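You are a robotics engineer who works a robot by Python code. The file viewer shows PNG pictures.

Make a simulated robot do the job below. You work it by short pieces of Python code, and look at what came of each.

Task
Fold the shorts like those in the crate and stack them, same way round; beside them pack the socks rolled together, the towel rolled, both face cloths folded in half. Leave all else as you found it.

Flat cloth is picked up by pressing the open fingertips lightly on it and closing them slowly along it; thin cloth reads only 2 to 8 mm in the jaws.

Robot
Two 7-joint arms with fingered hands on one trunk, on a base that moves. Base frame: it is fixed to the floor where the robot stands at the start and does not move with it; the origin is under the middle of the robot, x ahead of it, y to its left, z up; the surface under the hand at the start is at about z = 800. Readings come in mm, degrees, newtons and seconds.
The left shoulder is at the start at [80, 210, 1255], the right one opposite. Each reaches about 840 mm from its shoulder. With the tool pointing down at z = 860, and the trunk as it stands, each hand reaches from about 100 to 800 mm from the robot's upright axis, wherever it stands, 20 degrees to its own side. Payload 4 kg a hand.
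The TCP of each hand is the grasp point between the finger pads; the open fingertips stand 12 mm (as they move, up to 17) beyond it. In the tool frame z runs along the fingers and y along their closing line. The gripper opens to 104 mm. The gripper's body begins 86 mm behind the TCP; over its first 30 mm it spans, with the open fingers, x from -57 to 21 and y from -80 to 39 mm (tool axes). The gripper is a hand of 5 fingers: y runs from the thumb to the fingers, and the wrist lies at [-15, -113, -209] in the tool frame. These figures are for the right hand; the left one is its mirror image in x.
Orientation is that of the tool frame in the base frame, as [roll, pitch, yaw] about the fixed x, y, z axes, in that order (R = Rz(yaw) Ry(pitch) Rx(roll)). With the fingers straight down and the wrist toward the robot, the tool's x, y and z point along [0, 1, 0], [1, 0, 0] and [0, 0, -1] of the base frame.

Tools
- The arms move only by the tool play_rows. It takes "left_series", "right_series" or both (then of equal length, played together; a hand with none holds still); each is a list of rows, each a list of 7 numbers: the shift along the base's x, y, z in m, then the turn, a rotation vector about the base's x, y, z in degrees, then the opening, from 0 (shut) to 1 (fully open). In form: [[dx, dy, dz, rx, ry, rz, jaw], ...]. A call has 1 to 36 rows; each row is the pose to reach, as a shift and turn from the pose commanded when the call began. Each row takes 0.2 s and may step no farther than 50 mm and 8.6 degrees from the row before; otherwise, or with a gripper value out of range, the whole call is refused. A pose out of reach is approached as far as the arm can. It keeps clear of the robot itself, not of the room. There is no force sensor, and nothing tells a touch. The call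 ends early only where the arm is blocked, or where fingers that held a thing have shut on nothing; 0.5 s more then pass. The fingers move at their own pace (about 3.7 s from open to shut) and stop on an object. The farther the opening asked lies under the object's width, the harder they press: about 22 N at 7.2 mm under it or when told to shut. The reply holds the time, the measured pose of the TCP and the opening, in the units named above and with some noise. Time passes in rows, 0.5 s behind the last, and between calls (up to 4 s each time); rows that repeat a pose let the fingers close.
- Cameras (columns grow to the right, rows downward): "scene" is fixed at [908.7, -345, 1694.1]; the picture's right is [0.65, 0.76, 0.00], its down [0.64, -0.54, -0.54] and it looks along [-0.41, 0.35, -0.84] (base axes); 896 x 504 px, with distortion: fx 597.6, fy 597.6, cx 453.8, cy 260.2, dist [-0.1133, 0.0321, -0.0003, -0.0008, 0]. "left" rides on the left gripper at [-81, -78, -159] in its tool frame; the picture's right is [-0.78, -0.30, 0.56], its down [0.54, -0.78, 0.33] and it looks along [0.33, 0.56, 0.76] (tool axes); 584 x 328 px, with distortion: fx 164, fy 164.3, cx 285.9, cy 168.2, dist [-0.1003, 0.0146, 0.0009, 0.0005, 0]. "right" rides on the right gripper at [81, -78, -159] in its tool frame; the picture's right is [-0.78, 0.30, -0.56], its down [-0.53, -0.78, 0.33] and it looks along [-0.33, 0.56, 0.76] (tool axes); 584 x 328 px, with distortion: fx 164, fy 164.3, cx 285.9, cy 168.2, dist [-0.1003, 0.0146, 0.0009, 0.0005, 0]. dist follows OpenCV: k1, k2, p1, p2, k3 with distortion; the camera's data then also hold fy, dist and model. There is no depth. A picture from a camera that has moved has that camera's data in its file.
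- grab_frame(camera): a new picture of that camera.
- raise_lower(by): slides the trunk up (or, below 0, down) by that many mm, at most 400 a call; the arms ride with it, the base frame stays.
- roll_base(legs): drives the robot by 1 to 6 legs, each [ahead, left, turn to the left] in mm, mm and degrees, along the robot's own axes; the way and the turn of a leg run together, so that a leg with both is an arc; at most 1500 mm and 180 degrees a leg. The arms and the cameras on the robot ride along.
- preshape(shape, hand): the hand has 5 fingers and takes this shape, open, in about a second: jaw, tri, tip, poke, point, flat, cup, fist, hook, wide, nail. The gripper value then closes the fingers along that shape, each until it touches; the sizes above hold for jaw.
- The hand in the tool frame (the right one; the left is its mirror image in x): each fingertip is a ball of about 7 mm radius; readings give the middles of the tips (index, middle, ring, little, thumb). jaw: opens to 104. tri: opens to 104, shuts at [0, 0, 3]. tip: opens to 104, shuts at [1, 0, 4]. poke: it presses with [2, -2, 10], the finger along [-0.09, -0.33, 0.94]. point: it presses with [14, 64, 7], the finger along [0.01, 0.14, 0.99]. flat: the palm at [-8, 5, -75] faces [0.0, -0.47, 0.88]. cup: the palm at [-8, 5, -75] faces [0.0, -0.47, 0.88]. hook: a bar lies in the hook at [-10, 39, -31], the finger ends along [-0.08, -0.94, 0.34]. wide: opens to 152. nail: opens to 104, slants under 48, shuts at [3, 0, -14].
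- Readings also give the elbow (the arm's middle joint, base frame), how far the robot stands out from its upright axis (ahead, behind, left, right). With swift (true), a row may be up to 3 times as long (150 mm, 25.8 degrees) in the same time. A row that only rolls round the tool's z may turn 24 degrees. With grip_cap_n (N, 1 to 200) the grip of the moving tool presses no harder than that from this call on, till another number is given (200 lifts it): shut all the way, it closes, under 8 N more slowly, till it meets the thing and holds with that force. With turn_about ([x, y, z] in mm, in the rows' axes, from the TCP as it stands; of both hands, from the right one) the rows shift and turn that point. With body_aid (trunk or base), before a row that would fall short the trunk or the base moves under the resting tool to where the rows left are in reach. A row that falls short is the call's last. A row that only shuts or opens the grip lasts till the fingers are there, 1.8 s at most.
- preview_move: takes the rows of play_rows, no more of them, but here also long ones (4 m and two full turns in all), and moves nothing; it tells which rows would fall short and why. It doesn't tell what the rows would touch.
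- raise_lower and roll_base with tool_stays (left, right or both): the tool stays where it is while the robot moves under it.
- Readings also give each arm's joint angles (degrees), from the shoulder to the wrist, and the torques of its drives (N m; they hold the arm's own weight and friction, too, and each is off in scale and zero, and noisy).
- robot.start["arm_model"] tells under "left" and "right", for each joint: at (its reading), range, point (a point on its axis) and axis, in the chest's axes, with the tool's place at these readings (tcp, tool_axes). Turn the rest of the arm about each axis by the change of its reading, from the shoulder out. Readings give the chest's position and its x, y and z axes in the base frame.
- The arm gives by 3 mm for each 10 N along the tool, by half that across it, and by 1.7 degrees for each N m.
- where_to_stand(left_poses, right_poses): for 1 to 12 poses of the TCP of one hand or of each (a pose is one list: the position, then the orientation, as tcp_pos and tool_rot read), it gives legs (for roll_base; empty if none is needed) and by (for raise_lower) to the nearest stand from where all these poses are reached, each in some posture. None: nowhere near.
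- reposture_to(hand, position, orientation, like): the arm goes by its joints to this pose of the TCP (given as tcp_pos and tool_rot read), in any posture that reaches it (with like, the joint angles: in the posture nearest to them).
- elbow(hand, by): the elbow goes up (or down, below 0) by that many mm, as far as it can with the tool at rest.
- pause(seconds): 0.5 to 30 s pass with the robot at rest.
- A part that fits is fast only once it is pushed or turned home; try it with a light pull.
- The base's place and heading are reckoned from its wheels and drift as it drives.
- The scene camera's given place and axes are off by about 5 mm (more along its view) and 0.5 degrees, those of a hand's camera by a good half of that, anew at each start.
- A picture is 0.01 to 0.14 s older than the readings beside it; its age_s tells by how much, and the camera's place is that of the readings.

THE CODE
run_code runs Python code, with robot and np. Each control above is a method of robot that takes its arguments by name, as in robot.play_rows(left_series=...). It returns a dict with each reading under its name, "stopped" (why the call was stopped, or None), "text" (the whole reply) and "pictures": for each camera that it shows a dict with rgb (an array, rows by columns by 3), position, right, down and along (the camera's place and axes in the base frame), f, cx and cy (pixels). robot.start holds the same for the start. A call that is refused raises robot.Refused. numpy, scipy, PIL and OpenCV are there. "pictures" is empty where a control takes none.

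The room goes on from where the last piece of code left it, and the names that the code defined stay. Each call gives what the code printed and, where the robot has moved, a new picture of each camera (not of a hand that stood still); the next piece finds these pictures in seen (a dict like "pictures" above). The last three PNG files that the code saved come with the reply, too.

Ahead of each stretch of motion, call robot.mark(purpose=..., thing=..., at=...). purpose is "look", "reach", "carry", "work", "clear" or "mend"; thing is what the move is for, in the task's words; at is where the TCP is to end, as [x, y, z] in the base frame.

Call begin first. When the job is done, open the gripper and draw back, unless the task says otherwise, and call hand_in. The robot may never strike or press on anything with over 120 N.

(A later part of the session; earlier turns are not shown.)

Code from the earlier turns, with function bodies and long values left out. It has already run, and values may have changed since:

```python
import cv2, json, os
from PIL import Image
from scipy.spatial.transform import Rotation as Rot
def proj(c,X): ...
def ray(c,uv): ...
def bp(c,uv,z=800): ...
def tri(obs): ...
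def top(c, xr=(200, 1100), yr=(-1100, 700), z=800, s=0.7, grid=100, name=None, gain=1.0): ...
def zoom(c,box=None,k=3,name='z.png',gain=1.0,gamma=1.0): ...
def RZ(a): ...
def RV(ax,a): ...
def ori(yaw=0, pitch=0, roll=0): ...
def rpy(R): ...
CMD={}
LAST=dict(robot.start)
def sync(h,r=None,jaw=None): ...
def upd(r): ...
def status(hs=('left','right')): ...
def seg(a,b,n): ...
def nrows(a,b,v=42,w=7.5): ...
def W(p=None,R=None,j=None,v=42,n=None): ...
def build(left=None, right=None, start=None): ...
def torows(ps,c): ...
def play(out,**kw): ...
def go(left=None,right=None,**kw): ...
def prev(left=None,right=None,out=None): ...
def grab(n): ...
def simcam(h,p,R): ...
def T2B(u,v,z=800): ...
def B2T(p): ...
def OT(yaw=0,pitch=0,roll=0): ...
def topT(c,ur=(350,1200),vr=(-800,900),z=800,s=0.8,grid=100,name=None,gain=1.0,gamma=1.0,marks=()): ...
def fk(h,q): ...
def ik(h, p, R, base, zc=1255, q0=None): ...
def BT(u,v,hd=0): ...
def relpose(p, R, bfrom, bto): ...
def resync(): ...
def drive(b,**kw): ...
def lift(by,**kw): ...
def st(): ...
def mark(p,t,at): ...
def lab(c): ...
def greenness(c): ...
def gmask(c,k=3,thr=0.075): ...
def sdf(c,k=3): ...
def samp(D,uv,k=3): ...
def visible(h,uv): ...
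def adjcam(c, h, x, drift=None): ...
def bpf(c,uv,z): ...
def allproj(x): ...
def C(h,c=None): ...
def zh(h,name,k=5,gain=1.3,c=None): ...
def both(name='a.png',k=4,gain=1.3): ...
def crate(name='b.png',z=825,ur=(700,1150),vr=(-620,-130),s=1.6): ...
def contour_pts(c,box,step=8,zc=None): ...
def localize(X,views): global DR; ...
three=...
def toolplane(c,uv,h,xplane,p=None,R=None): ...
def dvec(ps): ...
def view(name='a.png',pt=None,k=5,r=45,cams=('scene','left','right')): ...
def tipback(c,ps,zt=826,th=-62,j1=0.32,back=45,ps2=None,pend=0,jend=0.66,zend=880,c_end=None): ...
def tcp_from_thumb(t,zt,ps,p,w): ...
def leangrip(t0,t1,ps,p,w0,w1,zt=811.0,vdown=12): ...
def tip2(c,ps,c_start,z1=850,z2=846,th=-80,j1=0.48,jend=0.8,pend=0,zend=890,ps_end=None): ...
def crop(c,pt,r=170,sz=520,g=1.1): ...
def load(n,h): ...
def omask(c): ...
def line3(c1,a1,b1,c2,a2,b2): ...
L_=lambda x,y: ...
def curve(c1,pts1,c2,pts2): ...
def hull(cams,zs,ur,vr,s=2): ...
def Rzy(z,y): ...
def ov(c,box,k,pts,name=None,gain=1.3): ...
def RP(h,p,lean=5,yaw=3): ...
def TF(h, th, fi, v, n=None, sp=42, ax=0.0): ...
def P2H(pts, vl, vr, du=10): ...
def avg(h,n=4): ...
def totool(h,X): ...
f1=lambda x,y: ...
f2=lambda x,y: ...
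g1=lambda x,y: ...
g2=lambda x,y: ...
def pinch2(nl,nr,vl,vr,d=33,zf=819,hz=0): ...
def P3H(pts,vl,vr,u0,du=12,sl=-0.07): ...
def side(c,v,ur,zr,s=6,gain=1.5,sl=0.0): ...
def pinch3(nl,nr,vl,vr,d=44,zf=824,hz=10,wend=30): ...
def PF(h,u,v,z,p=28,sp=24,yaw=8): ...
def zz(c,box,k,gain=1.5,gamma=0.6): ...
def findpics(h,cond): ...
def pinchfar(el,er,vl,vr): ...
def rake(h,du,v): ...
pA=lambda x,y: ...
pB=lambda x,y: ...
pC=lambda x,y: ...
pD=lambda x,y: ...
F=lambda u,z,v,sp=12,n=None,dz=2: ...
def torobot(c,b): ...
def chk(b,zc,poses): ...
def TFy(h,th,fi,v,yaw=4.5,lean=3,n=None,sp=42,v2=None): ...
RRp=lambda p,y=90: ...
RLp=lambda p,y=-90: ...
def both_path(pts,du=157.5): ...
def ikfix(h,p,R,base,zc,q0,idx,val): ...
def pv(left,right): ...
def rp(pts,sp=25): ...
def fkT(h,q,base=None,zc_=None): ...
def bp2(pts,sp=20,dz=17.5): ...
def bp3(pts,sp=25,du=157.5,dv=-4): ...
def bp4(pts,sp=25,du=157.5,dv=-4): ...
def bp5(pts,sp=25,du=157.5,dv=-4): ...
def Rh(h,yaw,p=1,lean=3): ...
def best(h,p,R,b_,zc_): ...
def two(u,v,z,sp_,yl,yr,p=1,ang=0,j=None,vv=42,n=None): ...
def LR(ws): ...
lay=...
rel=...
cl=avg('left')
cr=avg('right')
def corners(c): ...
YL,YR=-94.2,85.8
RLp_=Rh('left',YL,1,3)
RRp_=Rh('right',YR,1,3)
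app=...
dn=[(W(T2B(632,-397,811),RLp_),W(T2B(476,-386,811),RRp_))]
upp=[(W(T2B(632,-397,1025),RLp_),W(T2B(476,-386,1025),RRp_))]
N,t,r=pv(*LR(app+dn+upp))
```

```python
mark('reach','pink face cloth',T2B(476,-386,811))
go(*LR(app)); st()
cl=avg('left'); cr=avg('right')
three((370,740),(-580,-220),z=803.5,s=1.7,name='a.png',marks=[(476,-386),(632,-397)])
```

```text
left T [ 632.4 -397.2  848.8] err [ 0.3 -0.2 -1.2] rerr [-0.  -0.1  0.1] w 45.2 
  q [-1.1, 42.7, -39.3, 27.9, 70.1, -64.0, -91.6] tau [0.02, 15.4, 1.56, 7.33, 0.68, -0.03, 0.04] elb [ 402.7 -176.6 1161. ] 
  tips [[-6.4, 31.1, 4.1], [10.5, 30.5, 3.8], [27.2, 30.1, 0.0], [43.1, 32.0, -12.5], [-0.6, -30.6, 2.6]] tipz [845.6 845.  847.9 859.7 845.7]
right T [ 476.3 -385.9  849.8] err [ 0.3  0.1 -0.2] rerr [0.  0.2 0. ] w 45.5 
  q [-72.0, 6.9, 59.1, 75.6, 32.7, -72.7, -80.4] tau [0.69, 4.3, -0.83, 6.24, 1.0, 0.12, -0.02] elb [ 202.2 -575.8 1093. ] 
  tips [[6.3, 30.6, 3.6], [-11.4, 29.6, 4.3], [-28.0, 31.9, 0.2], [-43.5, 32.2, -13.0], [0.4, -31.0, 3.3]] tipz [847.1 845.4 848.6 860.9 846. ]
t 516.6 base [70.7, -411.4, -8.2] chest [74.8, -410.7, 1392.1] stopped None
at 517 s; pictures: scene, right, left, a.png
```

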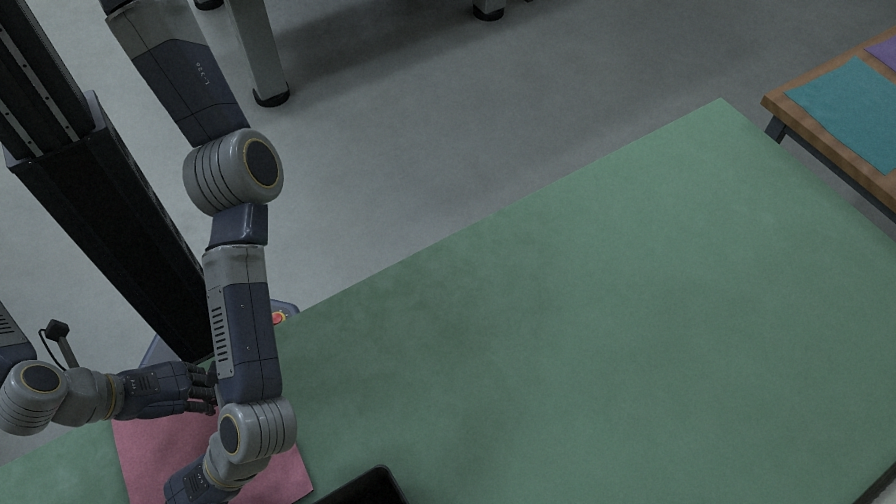

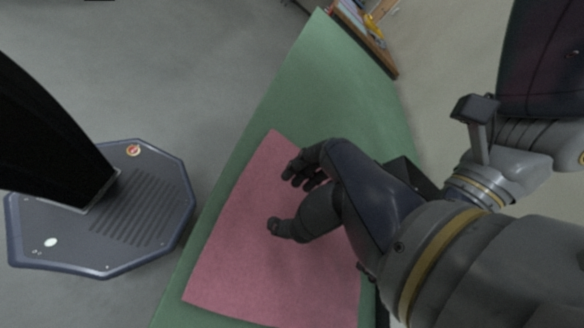

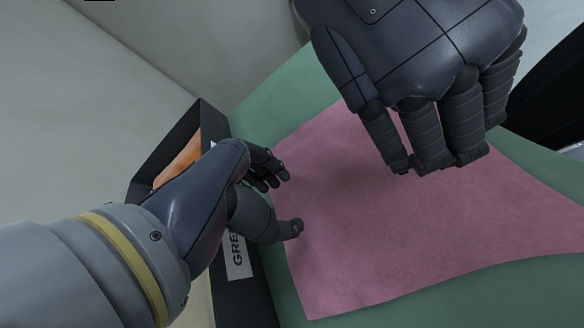

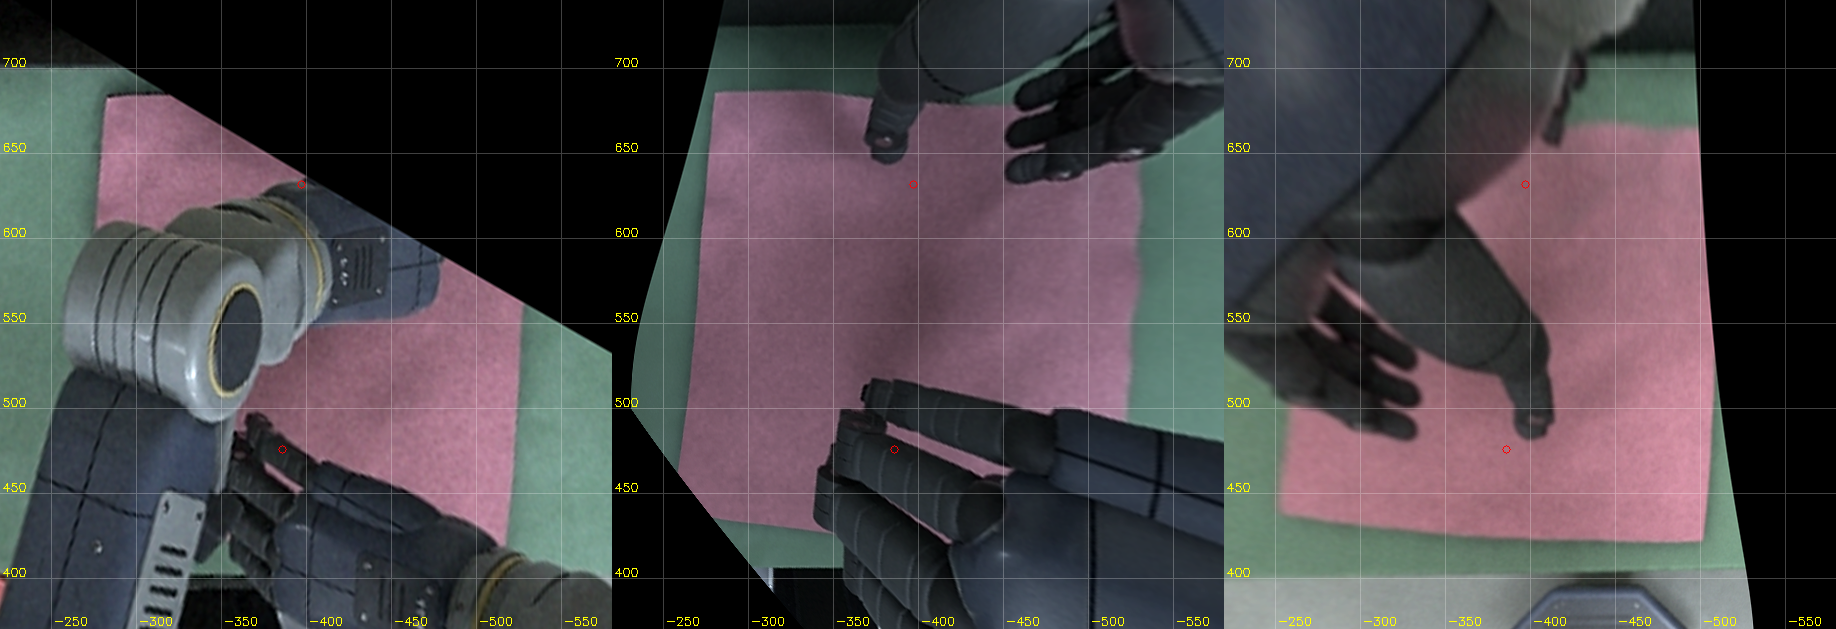

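```python
pl,pr_=(632,-398),(476,-385.5)
dn=[(W(T2B(*pl,822),RLp_),W(T2B(*pr_,822),RRp_)),(W(T2B(*pl,811.3),RLp_,n=2),W(T2B(*pr_,811),RRp_,n=2)),(W(j=0.0,n=10),W(j=0.0,n=10)),(W(n=4),W(n=4))]
N,t,r=pv(*LR(dn)); print(N,t)
if 'every row is in reach' in r['text']:
    go(*LR(dn),grip_cap_n=10); st()
    Image.fromarray(np.hstack([zz(avg('left',2),(220,100,470,300),3.6,1.2,0.8),zz(avg('right',2),(130,100,380,300),3.6,1.3,0.8)])).save('h.png')
```

```text
17 every row is in reach
left T [ 633.6 -400.6  813. ] err [ 1.2 -2.8  1.7] rerr [-0.5 -0.2 -0. ] w 12.5 
  q [-9.5, 48.2, -34.2, 7.5, 77.1, -58.9, -105.0] tau [0.35, 13.55, 0.09, 3.58, -0.24, 0.23, -0.06] elb [ 421.8 -210.3 1179. ] 
  tips [[-5.4, 11.8, 3.3], [11.6, 14.0, 2.4], [26.9, 10.8, -0.4], [43.2, 12.6, -12.3], [-0.7, -6.2, 1.0]] tipz [810.2 810.4 812.4 823.6 811.9]
right T [ 477.3 -385.2  813.1] err [1.3 0.1 2.1] rerr [ 0.2 -0.3 -0.1] w 13.2 
  q [-71.8, 9.8, 63.4, 67.2, 31.6, -68.2, -87.7] tau [0.82, 3.34, -0.9, 4.22, 0.12, -0.14, -0.02] elb [ 206.  -560.1 1094. ] 
  tips [[5.8, 12.7, 2.9], [-11.8, 12.8, 3.2], [-28.7, 11.4, 0.2], [-42.5, 12.3, -12.5], [0.6, -6.5, 0.9]] tipz [810.8 809.6 811.8 823.8 812.1]
t 521.6 base [70.7, -411.4, -8.2] chest [73.6, -410.9, 1391.3] stopped None
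at 522 s; pictures: scene, right, left, h.png
```

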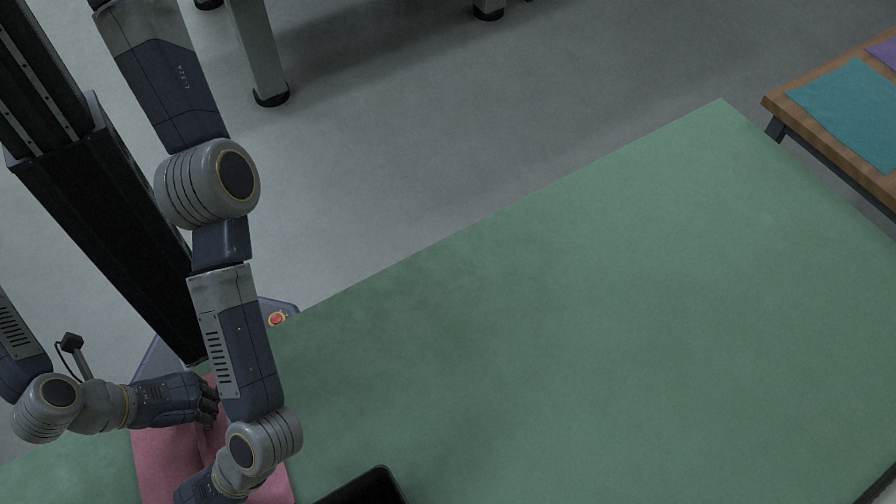

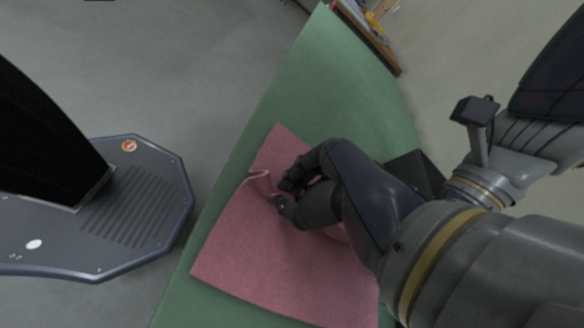

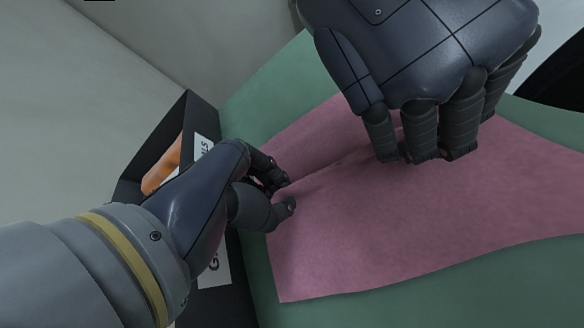

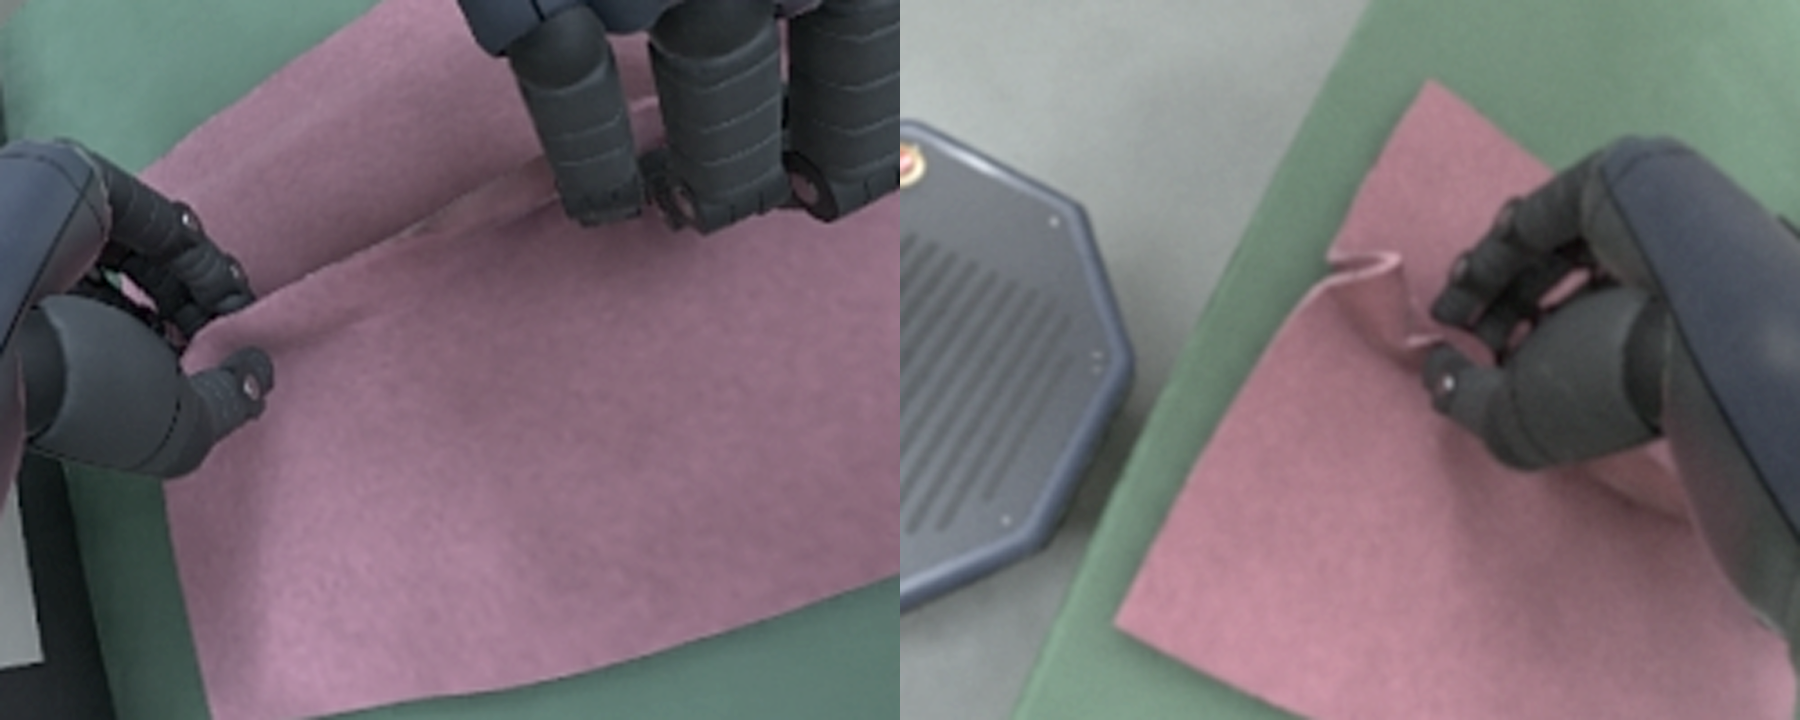

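```python
S2=(291.2,-388.3,-44.3); b=LAST['robot x, y, heading']
tR,oR=relpose(T2B(797,-465,1022),RRp(1,88.5),b,S2); tL,oL=relpose(T2B(953.5,-469,1022),RLp(1,-91.5),b,S2)
print(B2T(tR),B2T(tL),np.linalg.norm(tR-tL),np.linalg.norm(CMD['left'][0]-CMD['right'][0]))
ws=[(W(T2B(*pl,820),n=2),W(T2B(*pr_,820),n=2)),(W(T2B(*pl,860),v=18),W(T2B(*pr_,860),v=18)),(W(T2B(*pl,950),v=28),W(T2B(*pr_,950),v=28)),(W(T2B(pl[0],pl[1]+10,1015),v=30),W(T2B(pr_[0],pr_[1]+10,1015),v=30))]
# rigid swing
c0=(T2B(pl[0],pl[1]+10,1015)+T2B(pr_[0],pr_[1]+10,1015))/2; c1=(tR+tL)/2; d0=(T2B(*pl,0)-T2B(*pr_,0))/2; d1=(tL-tR)/2
an=np.degrees(np.arctan2(d1[1],d1[0])-np.arctan2(d0[1],d0[0])); print(an)
from scipy.spatial.transform import Slerp
for f in (0.25,0.5,0.75,1.0):
    cc=c0+(c1-c0)*f; dd=RZ(an*f).apply(d0)
    ws.append((W(cc+dd,Slerp([0,1],Rot.concatenate([RLp_,oL]))(f),v=32),W(cc-dd,Slerp([0,1],Rot.concatenate([RRp_,oR]))(f),v=32)))
N,t,r=pv(*LR(ws)); print(N,t)
if 'every row is in reach' in r['text']:
    mark('work','pink face cloth',tR)
    go(*LR(ws)); st()
    Image.fromarray(np.hstack([zz(avg('left',2),(200,90,500,300),3,1.2,0.8),zz(avg('right',2),(150,110,420,320),3,1.3,0.8)])).save('h.png')
    zoom(grab('scene'),(100,254,500,504),3,'s.png',1.4)
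```

```text
[ 567.6 -229.3 1022. ] [ 696.4 -140.3 1022. ] 156.55110986511738 156.50028753967192
39.217109979109416
22 every row is in reach
left T [ 696.9 -139.4 1020.9] err [ 0.7  0.9 -1.1] rerr [ 0.   0.1 -0.1] w 12.2 
  q [37.5, 43.3, -34.1, 62.3, 57.6, -83.6, -60.9] tau [-0.09, 15.05, 2.81, 7.95, 0.67, 0.39, 0.01] elb [ 357.3  -59.  1162. ] 
  tips [[-5.4, 11.8, 3.3], [10.3, 12.8, 3.2], [27.0, 9.5, -0.5], [42.8, 10.7, -11.4], [-0.3, -4.8, 1.2]] tipz [1018.1 1017.3 1020.1 1030.1 1019.6]
right T [ 568.  -228.6 1021.2] err [ 0.6  0.6 -0.8] rerr [ 0.1 -0.  -0.1] w 12.5 
  q [-45.1, 57.2, 36.2, 37.8, 7.5, -98.1, -97.3] tau [0.34, 14.18, -1.04, 5.04, 0.99, -0.42, 0.05] elb [ 373.3 -425.6 1215. ] 
  tips [[5.8, 12.7, 2.9], [-10.6, 11.7, 2.9], [-28.4, 8.2, 0.5], [-42.9, 11.2, -11.8], [2.3, -5.5, 1.3]] tipz [1018.8 1018.  1019.4 1031.  1019.9]
t 527.2 base [70.7, -411.4, -8.2] chest [76.1, -409.1, 1391.4] stopped None
at 529 s; pictures: scene, right, left, h.png, s.png
```

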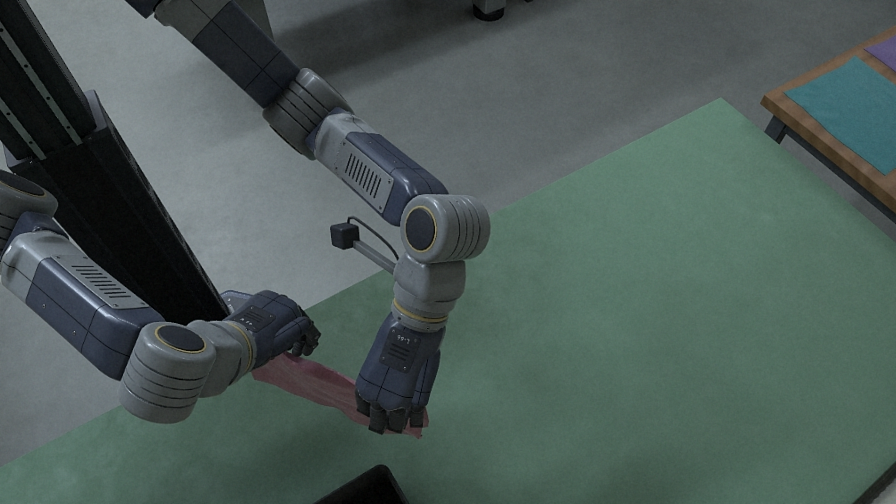

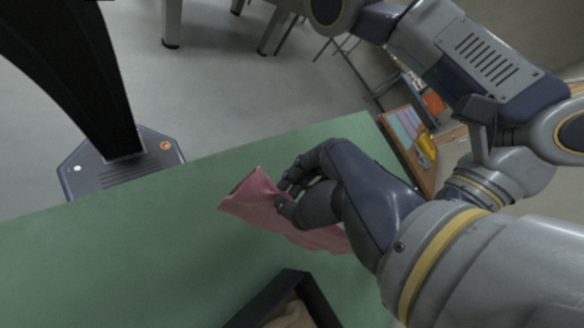

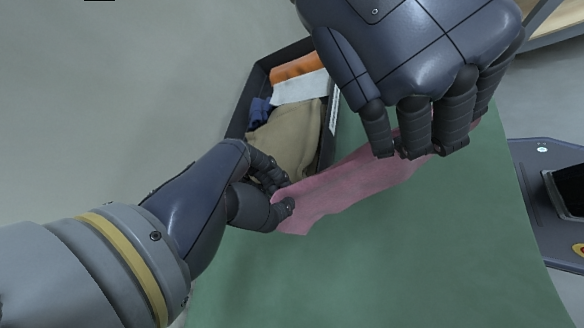

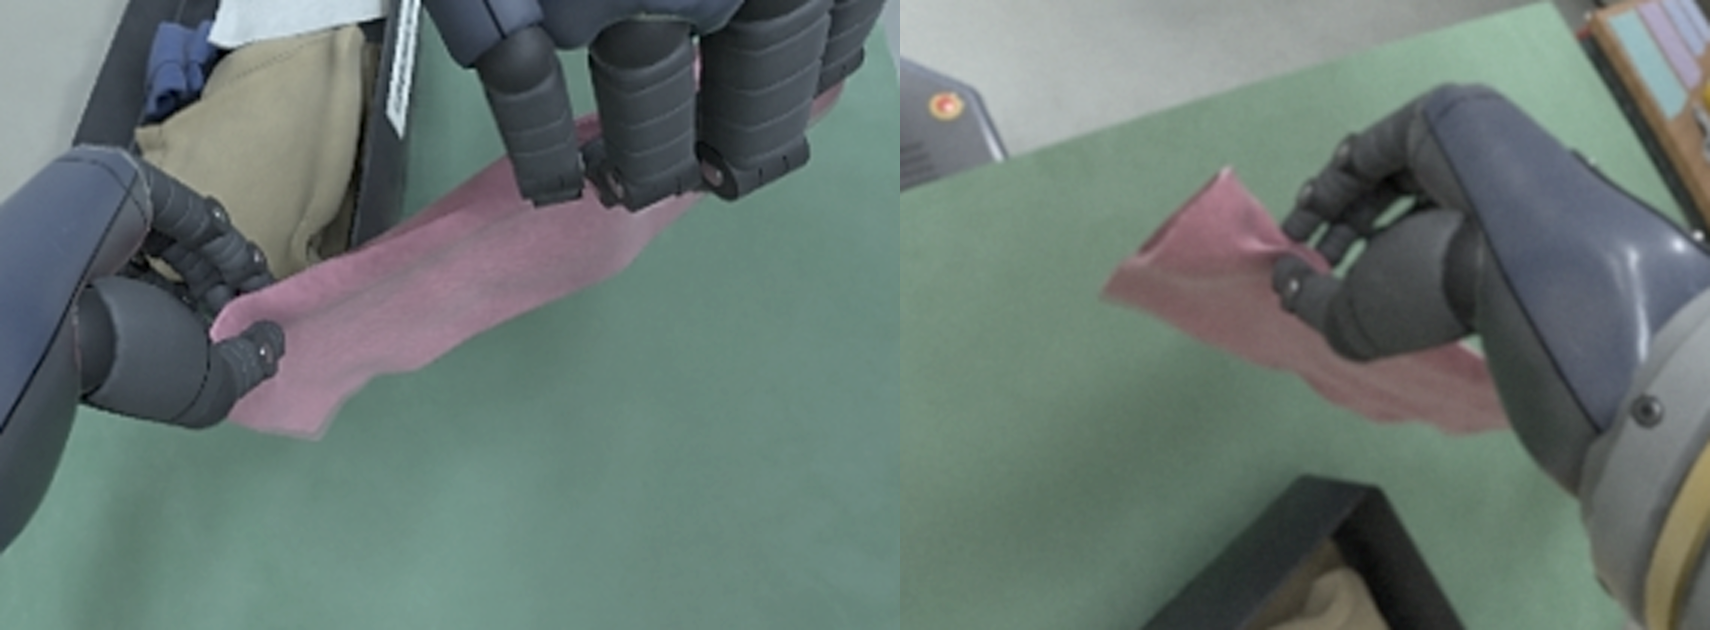

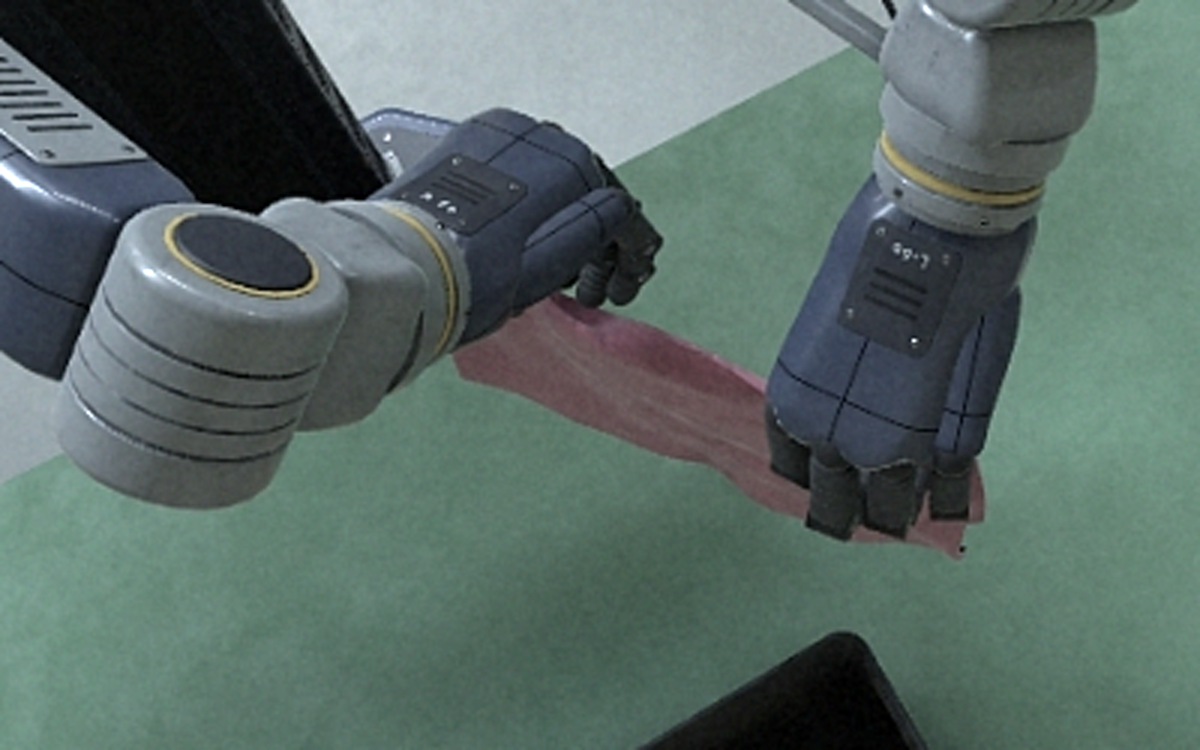

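```python
mark('carry','pink face cloth',T2B(795,-623,834))
drive(S2); st()
cl=avg('left'); cr=avg('right')
Image.fromarray(np.hstack([zz(cl,(230,110,480,290),4,1.2,0.7),zz(cr,(190,130,390,310),4,1.3,0.8)])).save('h.png')
crate('b.png',z=810,ur=(700,1150),vr=(-780,-380),s=1.8)
```

```text
base now [289.6, -391.3, -44.5] T [ 343.1 -345.4] -36.2 wanted [ 291.2 -388.3  -44.3] None
left T [ 949.3 -469.2 1022.2] err [0. 0. 0.] rerr [0. 0. 0.] w 12.2 
  q [37.6, 43.2, -34.1, 62.5, 57.5, -83.6, -60.8] tau [-0.65, 15.75, 2.87, 7.28, 0.84, 0.38, -0.03] elb [ 724.1 -204.6 1162. ] 
  tips [[-5.4, 11.8, 3.3], [10.3, 12.8, 3.2], [27.0, 9.5, -0.5], [42.8, 10.7, -11.4], [-1.9, -5.2, 1.6]] tipz [1019.4 1018.7 1021.4 1031.5 1020.6]
right T [ 792.1 -464.9 1022.2] err [0. 0. 0.] rerr [0. 0. 0.] w 12.5 
  q [-45.3, 57.0, 36.2, 38.1, 7.5, -98.3, -97.2] tau [1.29, 15.25, -1.52, 5.07, 0.82, -0.08, -0.05] elb [ 521.  -509.1 1215. ] 
  tips [[5.8, 12.7, 2.9], [-11.5, 13.6, 3.2], [-28.4, 8.2, 0.5], [-42.9, 11.2, -11.8], [0.6, -6.4, 0.1]] tipz [1019.8 1018.7 1020.5 1032.1 1022. ]
t 531.3 base [289.6, -391.3, -44.5] chest [291.9, -388.4, 1391.4] stopped None
at 533 s; pictures: scene, right, left, h.png, b.png
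```

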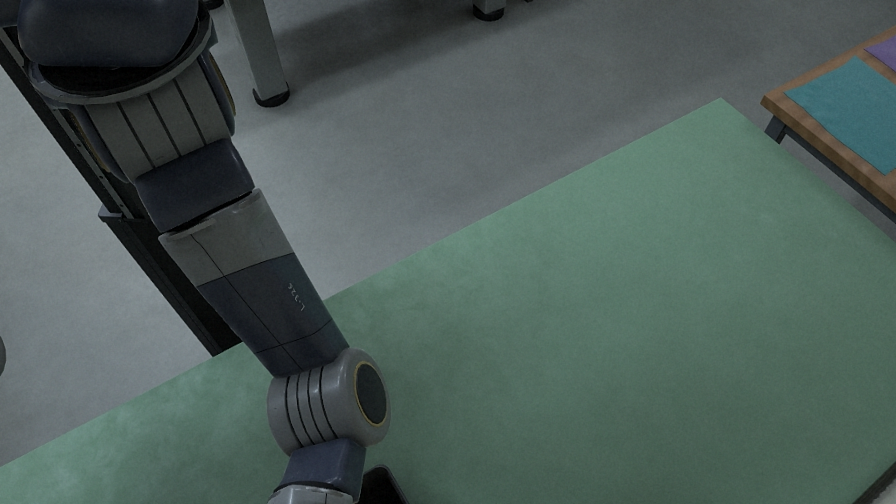

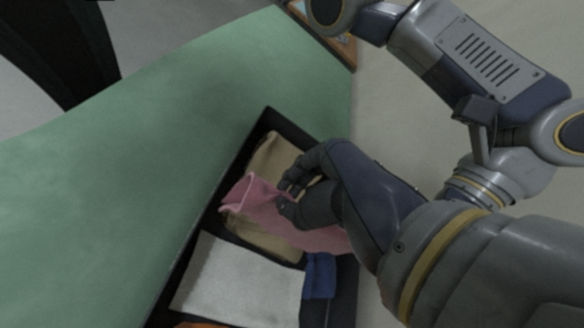

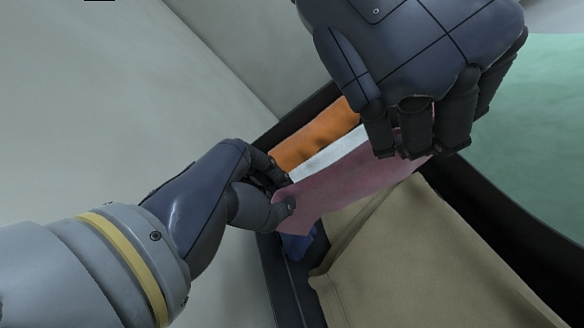

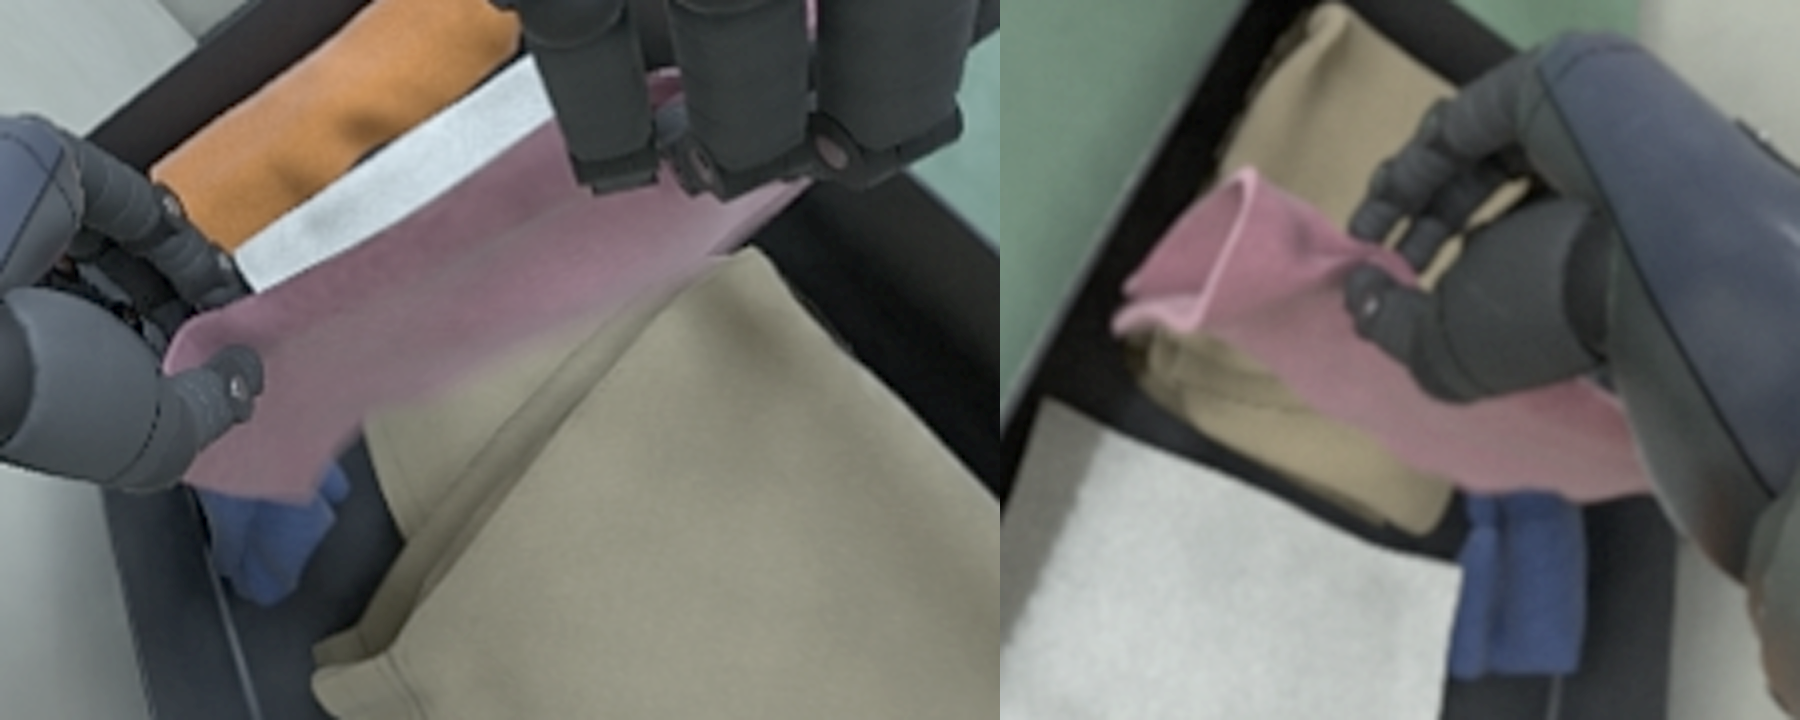

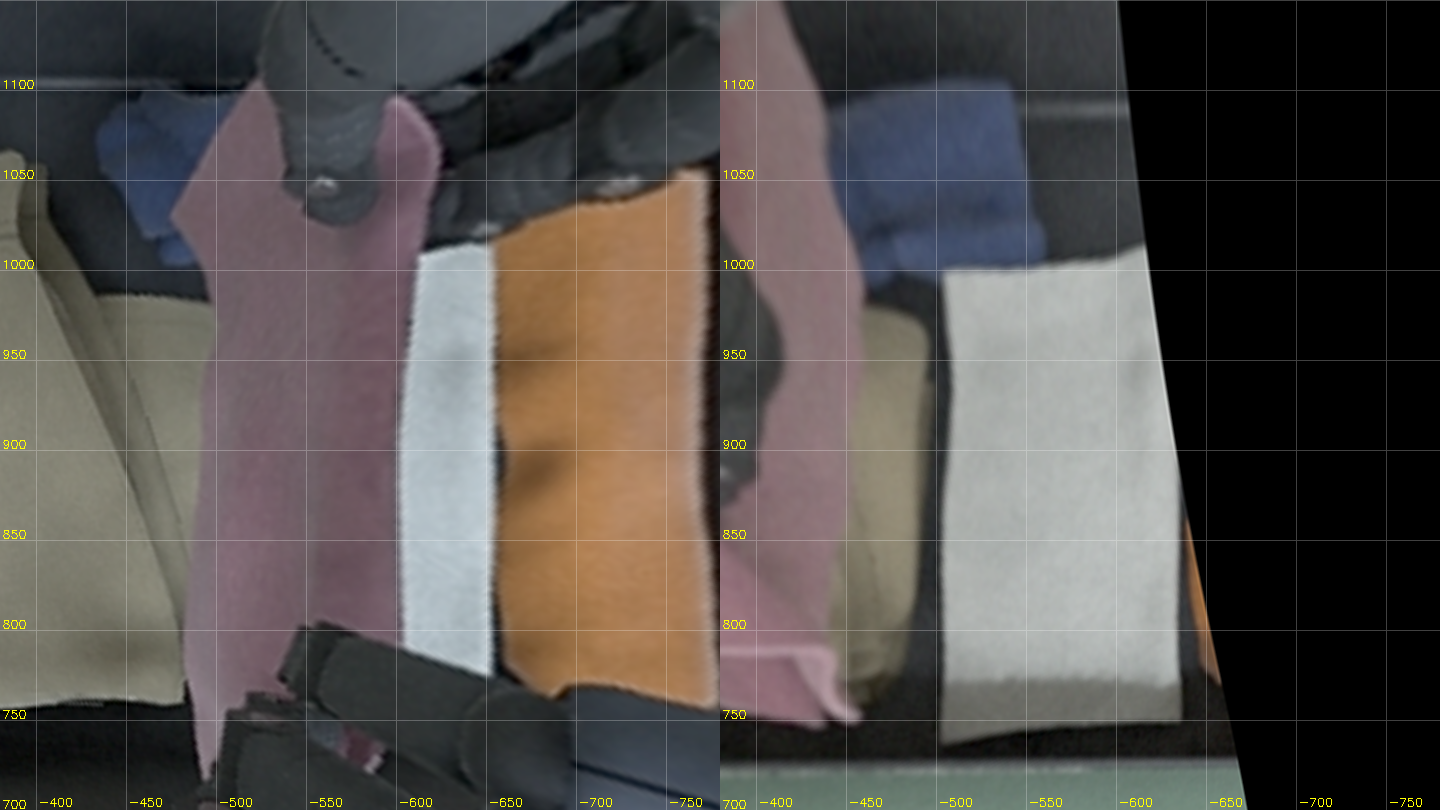

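```python
lift(-95,tool_stays='both'); print(LAST['chest position'],LAST['right_joint angles'])
def bp4(pts,sp=25,du=156.5,dv=-4):
    L=[W(T2B(p[0]+du,p[1]+dv,p[2]),RLp(p[3],-91.5),v=sp) for p in pts]; Rr=[W(T2B(p[0],p[1],p[2]),RRp(p[4],p[5]),v=sp) for p in pts]
    return L,Rr
P1=[(799,-463,1005,1,1,88.5),(799,-460,955,0,2,88.5),(798,-483,935,-2,3,88),(797,-518,918,-4,5,87)]
N,t,r=pv(*bp4(P1)); print(N,t)
if 'every row is in reach' in r['text']:
    go(*bp4(P1,18)); st()
    Image.fromarray(np.hstack([zz(avg('left',2),(200,90,500,300),3,1.2,0.7),zz(avg('right',2),(150,110,420,320),3,1.3,0.8)])).save('h.png')
    crate('b.png',z=815,ur=(700,1150),vr=(-780,-380),s=1.8)
```

```text
[293.7, -389.8, 1296.5] [-47.3, 63.0, 35.6, 47.3, 7.0, -110.5, -90.7]
8 every row is in reach
left T [ 952.6 -523.5  917.8] err [-1.1 -1.3 -0.2] rerr [-0.3 -0.  -0.3] w 12.5 
  q [27.7, 48.4, -34.9, 54.1, 54.3, -79.1, -55.7] tau [-0.32, 17.02, 2.63, 7.85, 0.63, 0.2, 0.01] elb [ 743.6 -241.2 1085. ] 
  tips [[-5.4, 11.8, 3.3], [10.3, 12.8, 3.2], [27.0, 9.5, -0.5], [42.8, 10.7, -11.4], [-1.4, -5.8, 1.9]] tipz [914.  913.3 916.3 926.3 916.4]
right T [ 797.1 -519.4  917.2] err [-0.1 -1.4 -0.8] rerr [0.  0.1 0. ] w 12.5 
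  q [-36.1, 58.5, 36.0, 31.3, 9.8, -98.4, -102.9] tau [0.73, 15.17, -0.94, 5.19, 0.97, -0.31, 0.0] elb [ 530.7 -548.1 1126. ] 
  tips [[5.8, 12.7, 2.9], [-11.5, 13.6, 3.2], [-28.4, 8.2, 0.5], [-42.9, 11.2, -11.8], [0.6, -6.4, 0.1]] tipz [915.7 914.6 915.9 927.6 916.6]
t 538.6 base [289.8, -391.3, -44.5] chest [293.6, -390.6, 1296.4] stopped None
at 539 s; pictures: scene, right, left, h.png, b.png
```

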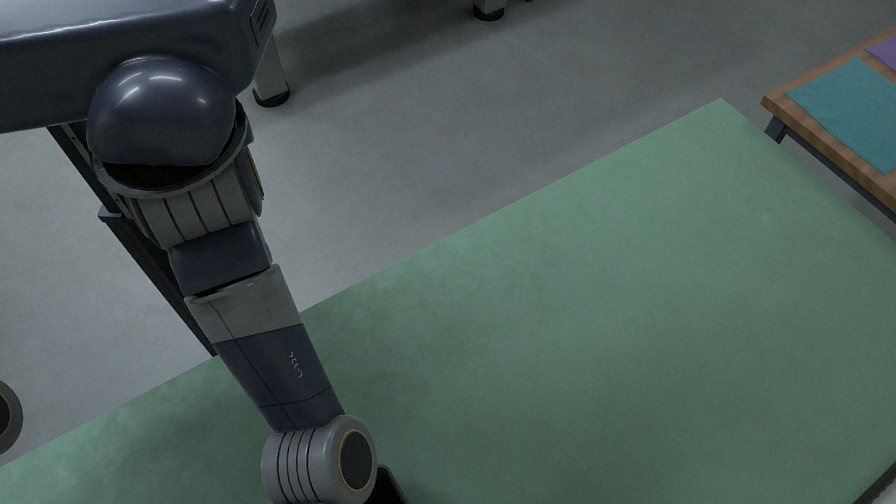

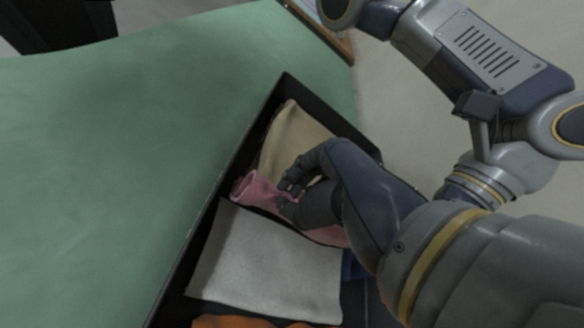

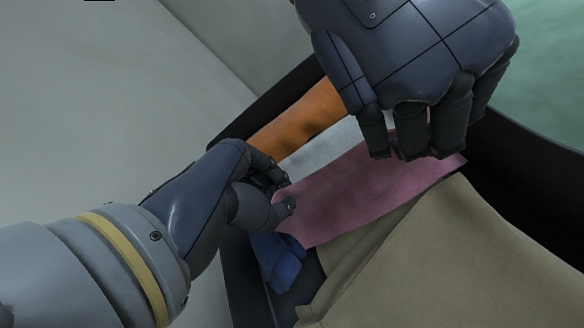

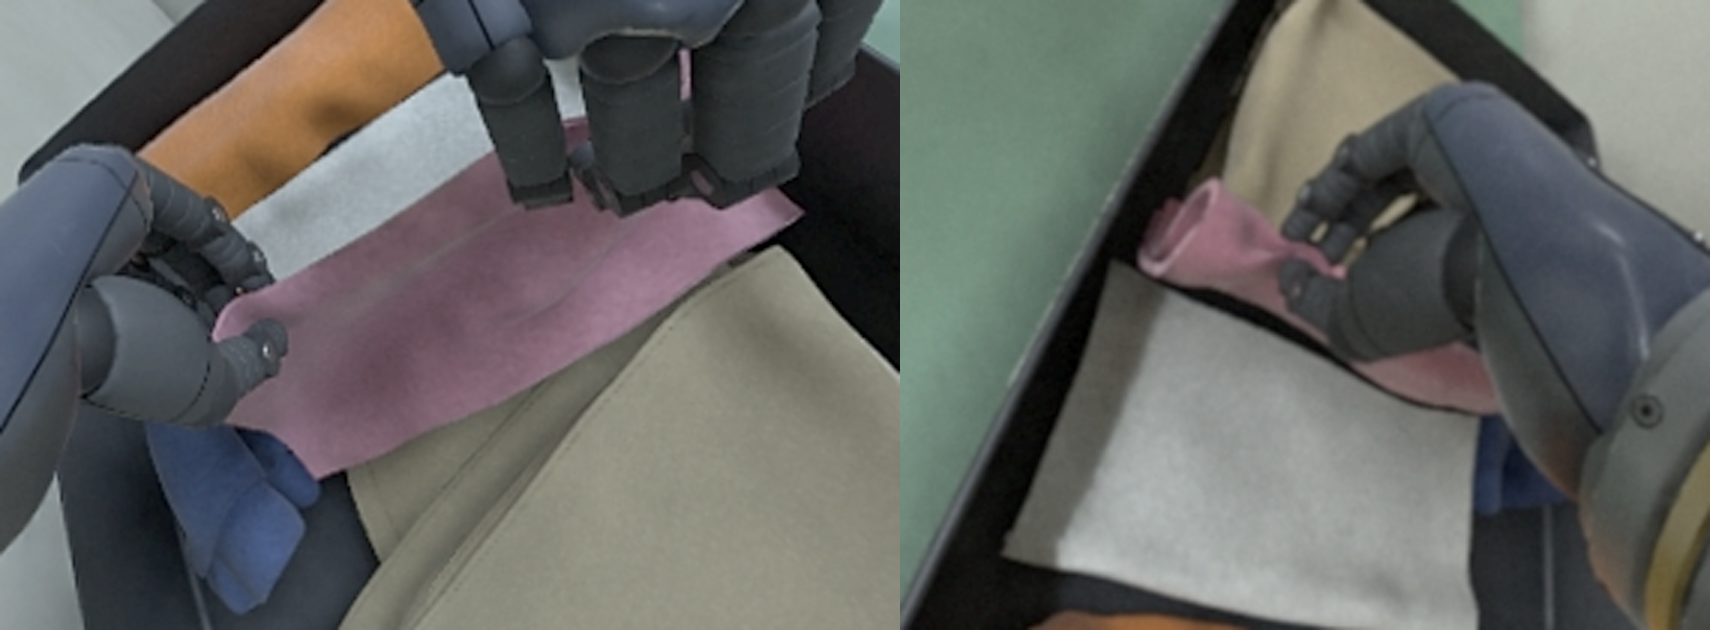

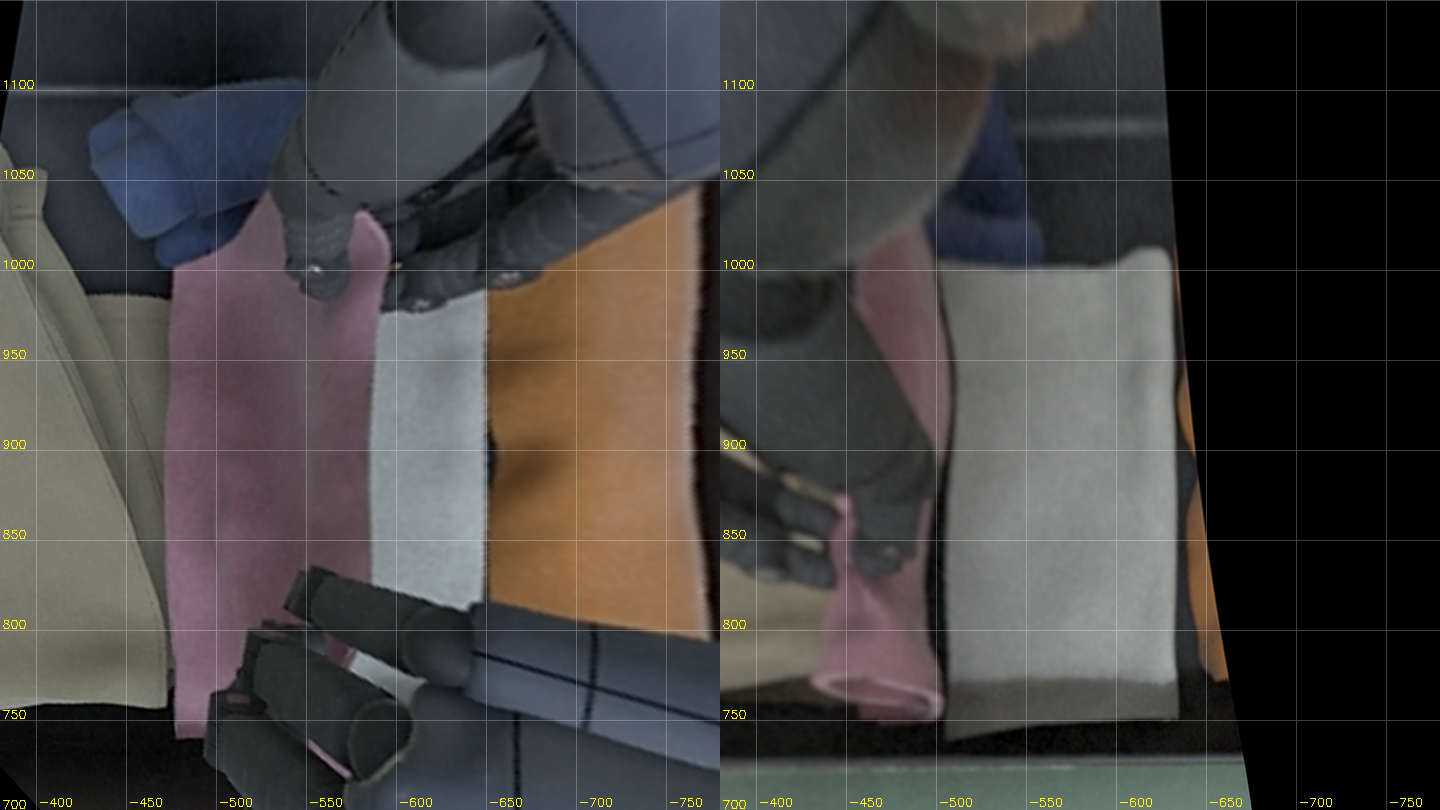

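```python
lift(-95,tool_stays='both'); print(LAST['chest position'],LAST['right_joint angles'])
P2=[(796,-555,900,-6,7,86),(795,-597,858,-9,9,84),(795,-618,835,-10,10,83)]
N,t,r=pv(*bp4(P2)); print(N,t)
if 'every row is in reach' in r['text']:
    go(*bp4(P2,16)); st()
    Image.fromarray(np.hstack([zz(avg('left',2),(200,90,560,328),2.8,1.2,0.7),zz(avg('right',2),(150,90,420,328),2.8,1.3,0.8)])).save('h.png')
    crate('b.png',z=814,ur=(700,1150),vr=(-780,-380),s=1.8)
```

```text
[293.6, -390.4, 1201.7] [-39.5, 63.5, 37.4, 42.9, 8.4, -111.4, -96.2]
7 every row is in reach
left T [ 950.8 -621.9  834.9] err [-0.6  0.2 -0.1] rerr [0.2 0.1 0.1] w 12.5 
  q [9.2, 63.1, -36.0, 30.6, 53.6, -72.5, -49.4] tau [0.0, 19.1, 2.1, 7.62, 0.43, 0.41, 0.02] elb [ 768.5 -328.5 1052. ] 
  tips [[-5.4, 11.8, 3.3], [10.3, 12.8, 3.2], [27.0, 9.5, -0.5], [42.8, 10.7, -11.4], [-1.4, -5.8, 1.9]] tipz [829.9 828.9 832.3 841.9 834.1]
right T [ 795.2 -618.3  834.9] err [ 0.1 -0.3 -0.1] rerr [-0.2 -0.1  0.1] w 12.5 
  q [-20.6, 64.2, 37.1, 19.6, 9.3, -99.8, -109.9] tau [1.41, 15.41, -0.79, 4.27, 0.69, -0.23, -0.02] elb [ 539.9 -618.5 1057. ] 
  tips [[5.8, 12.7, 2.9], [-11.5, 13.6, 3.2], [-28.3, 7.9, -0.2], [-42.9, 11.2, -11.8], [-1.4, -6.4, 0.8]] tipz [834.5 833.5 835.1 846.3 833. ]
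t 542.9 base [289.7, -391.3, -44.5] chest [293.0, -390.8, 1202.1] stopped None
at 543 s; pictures: scene, right, left, h.png, b.png
```

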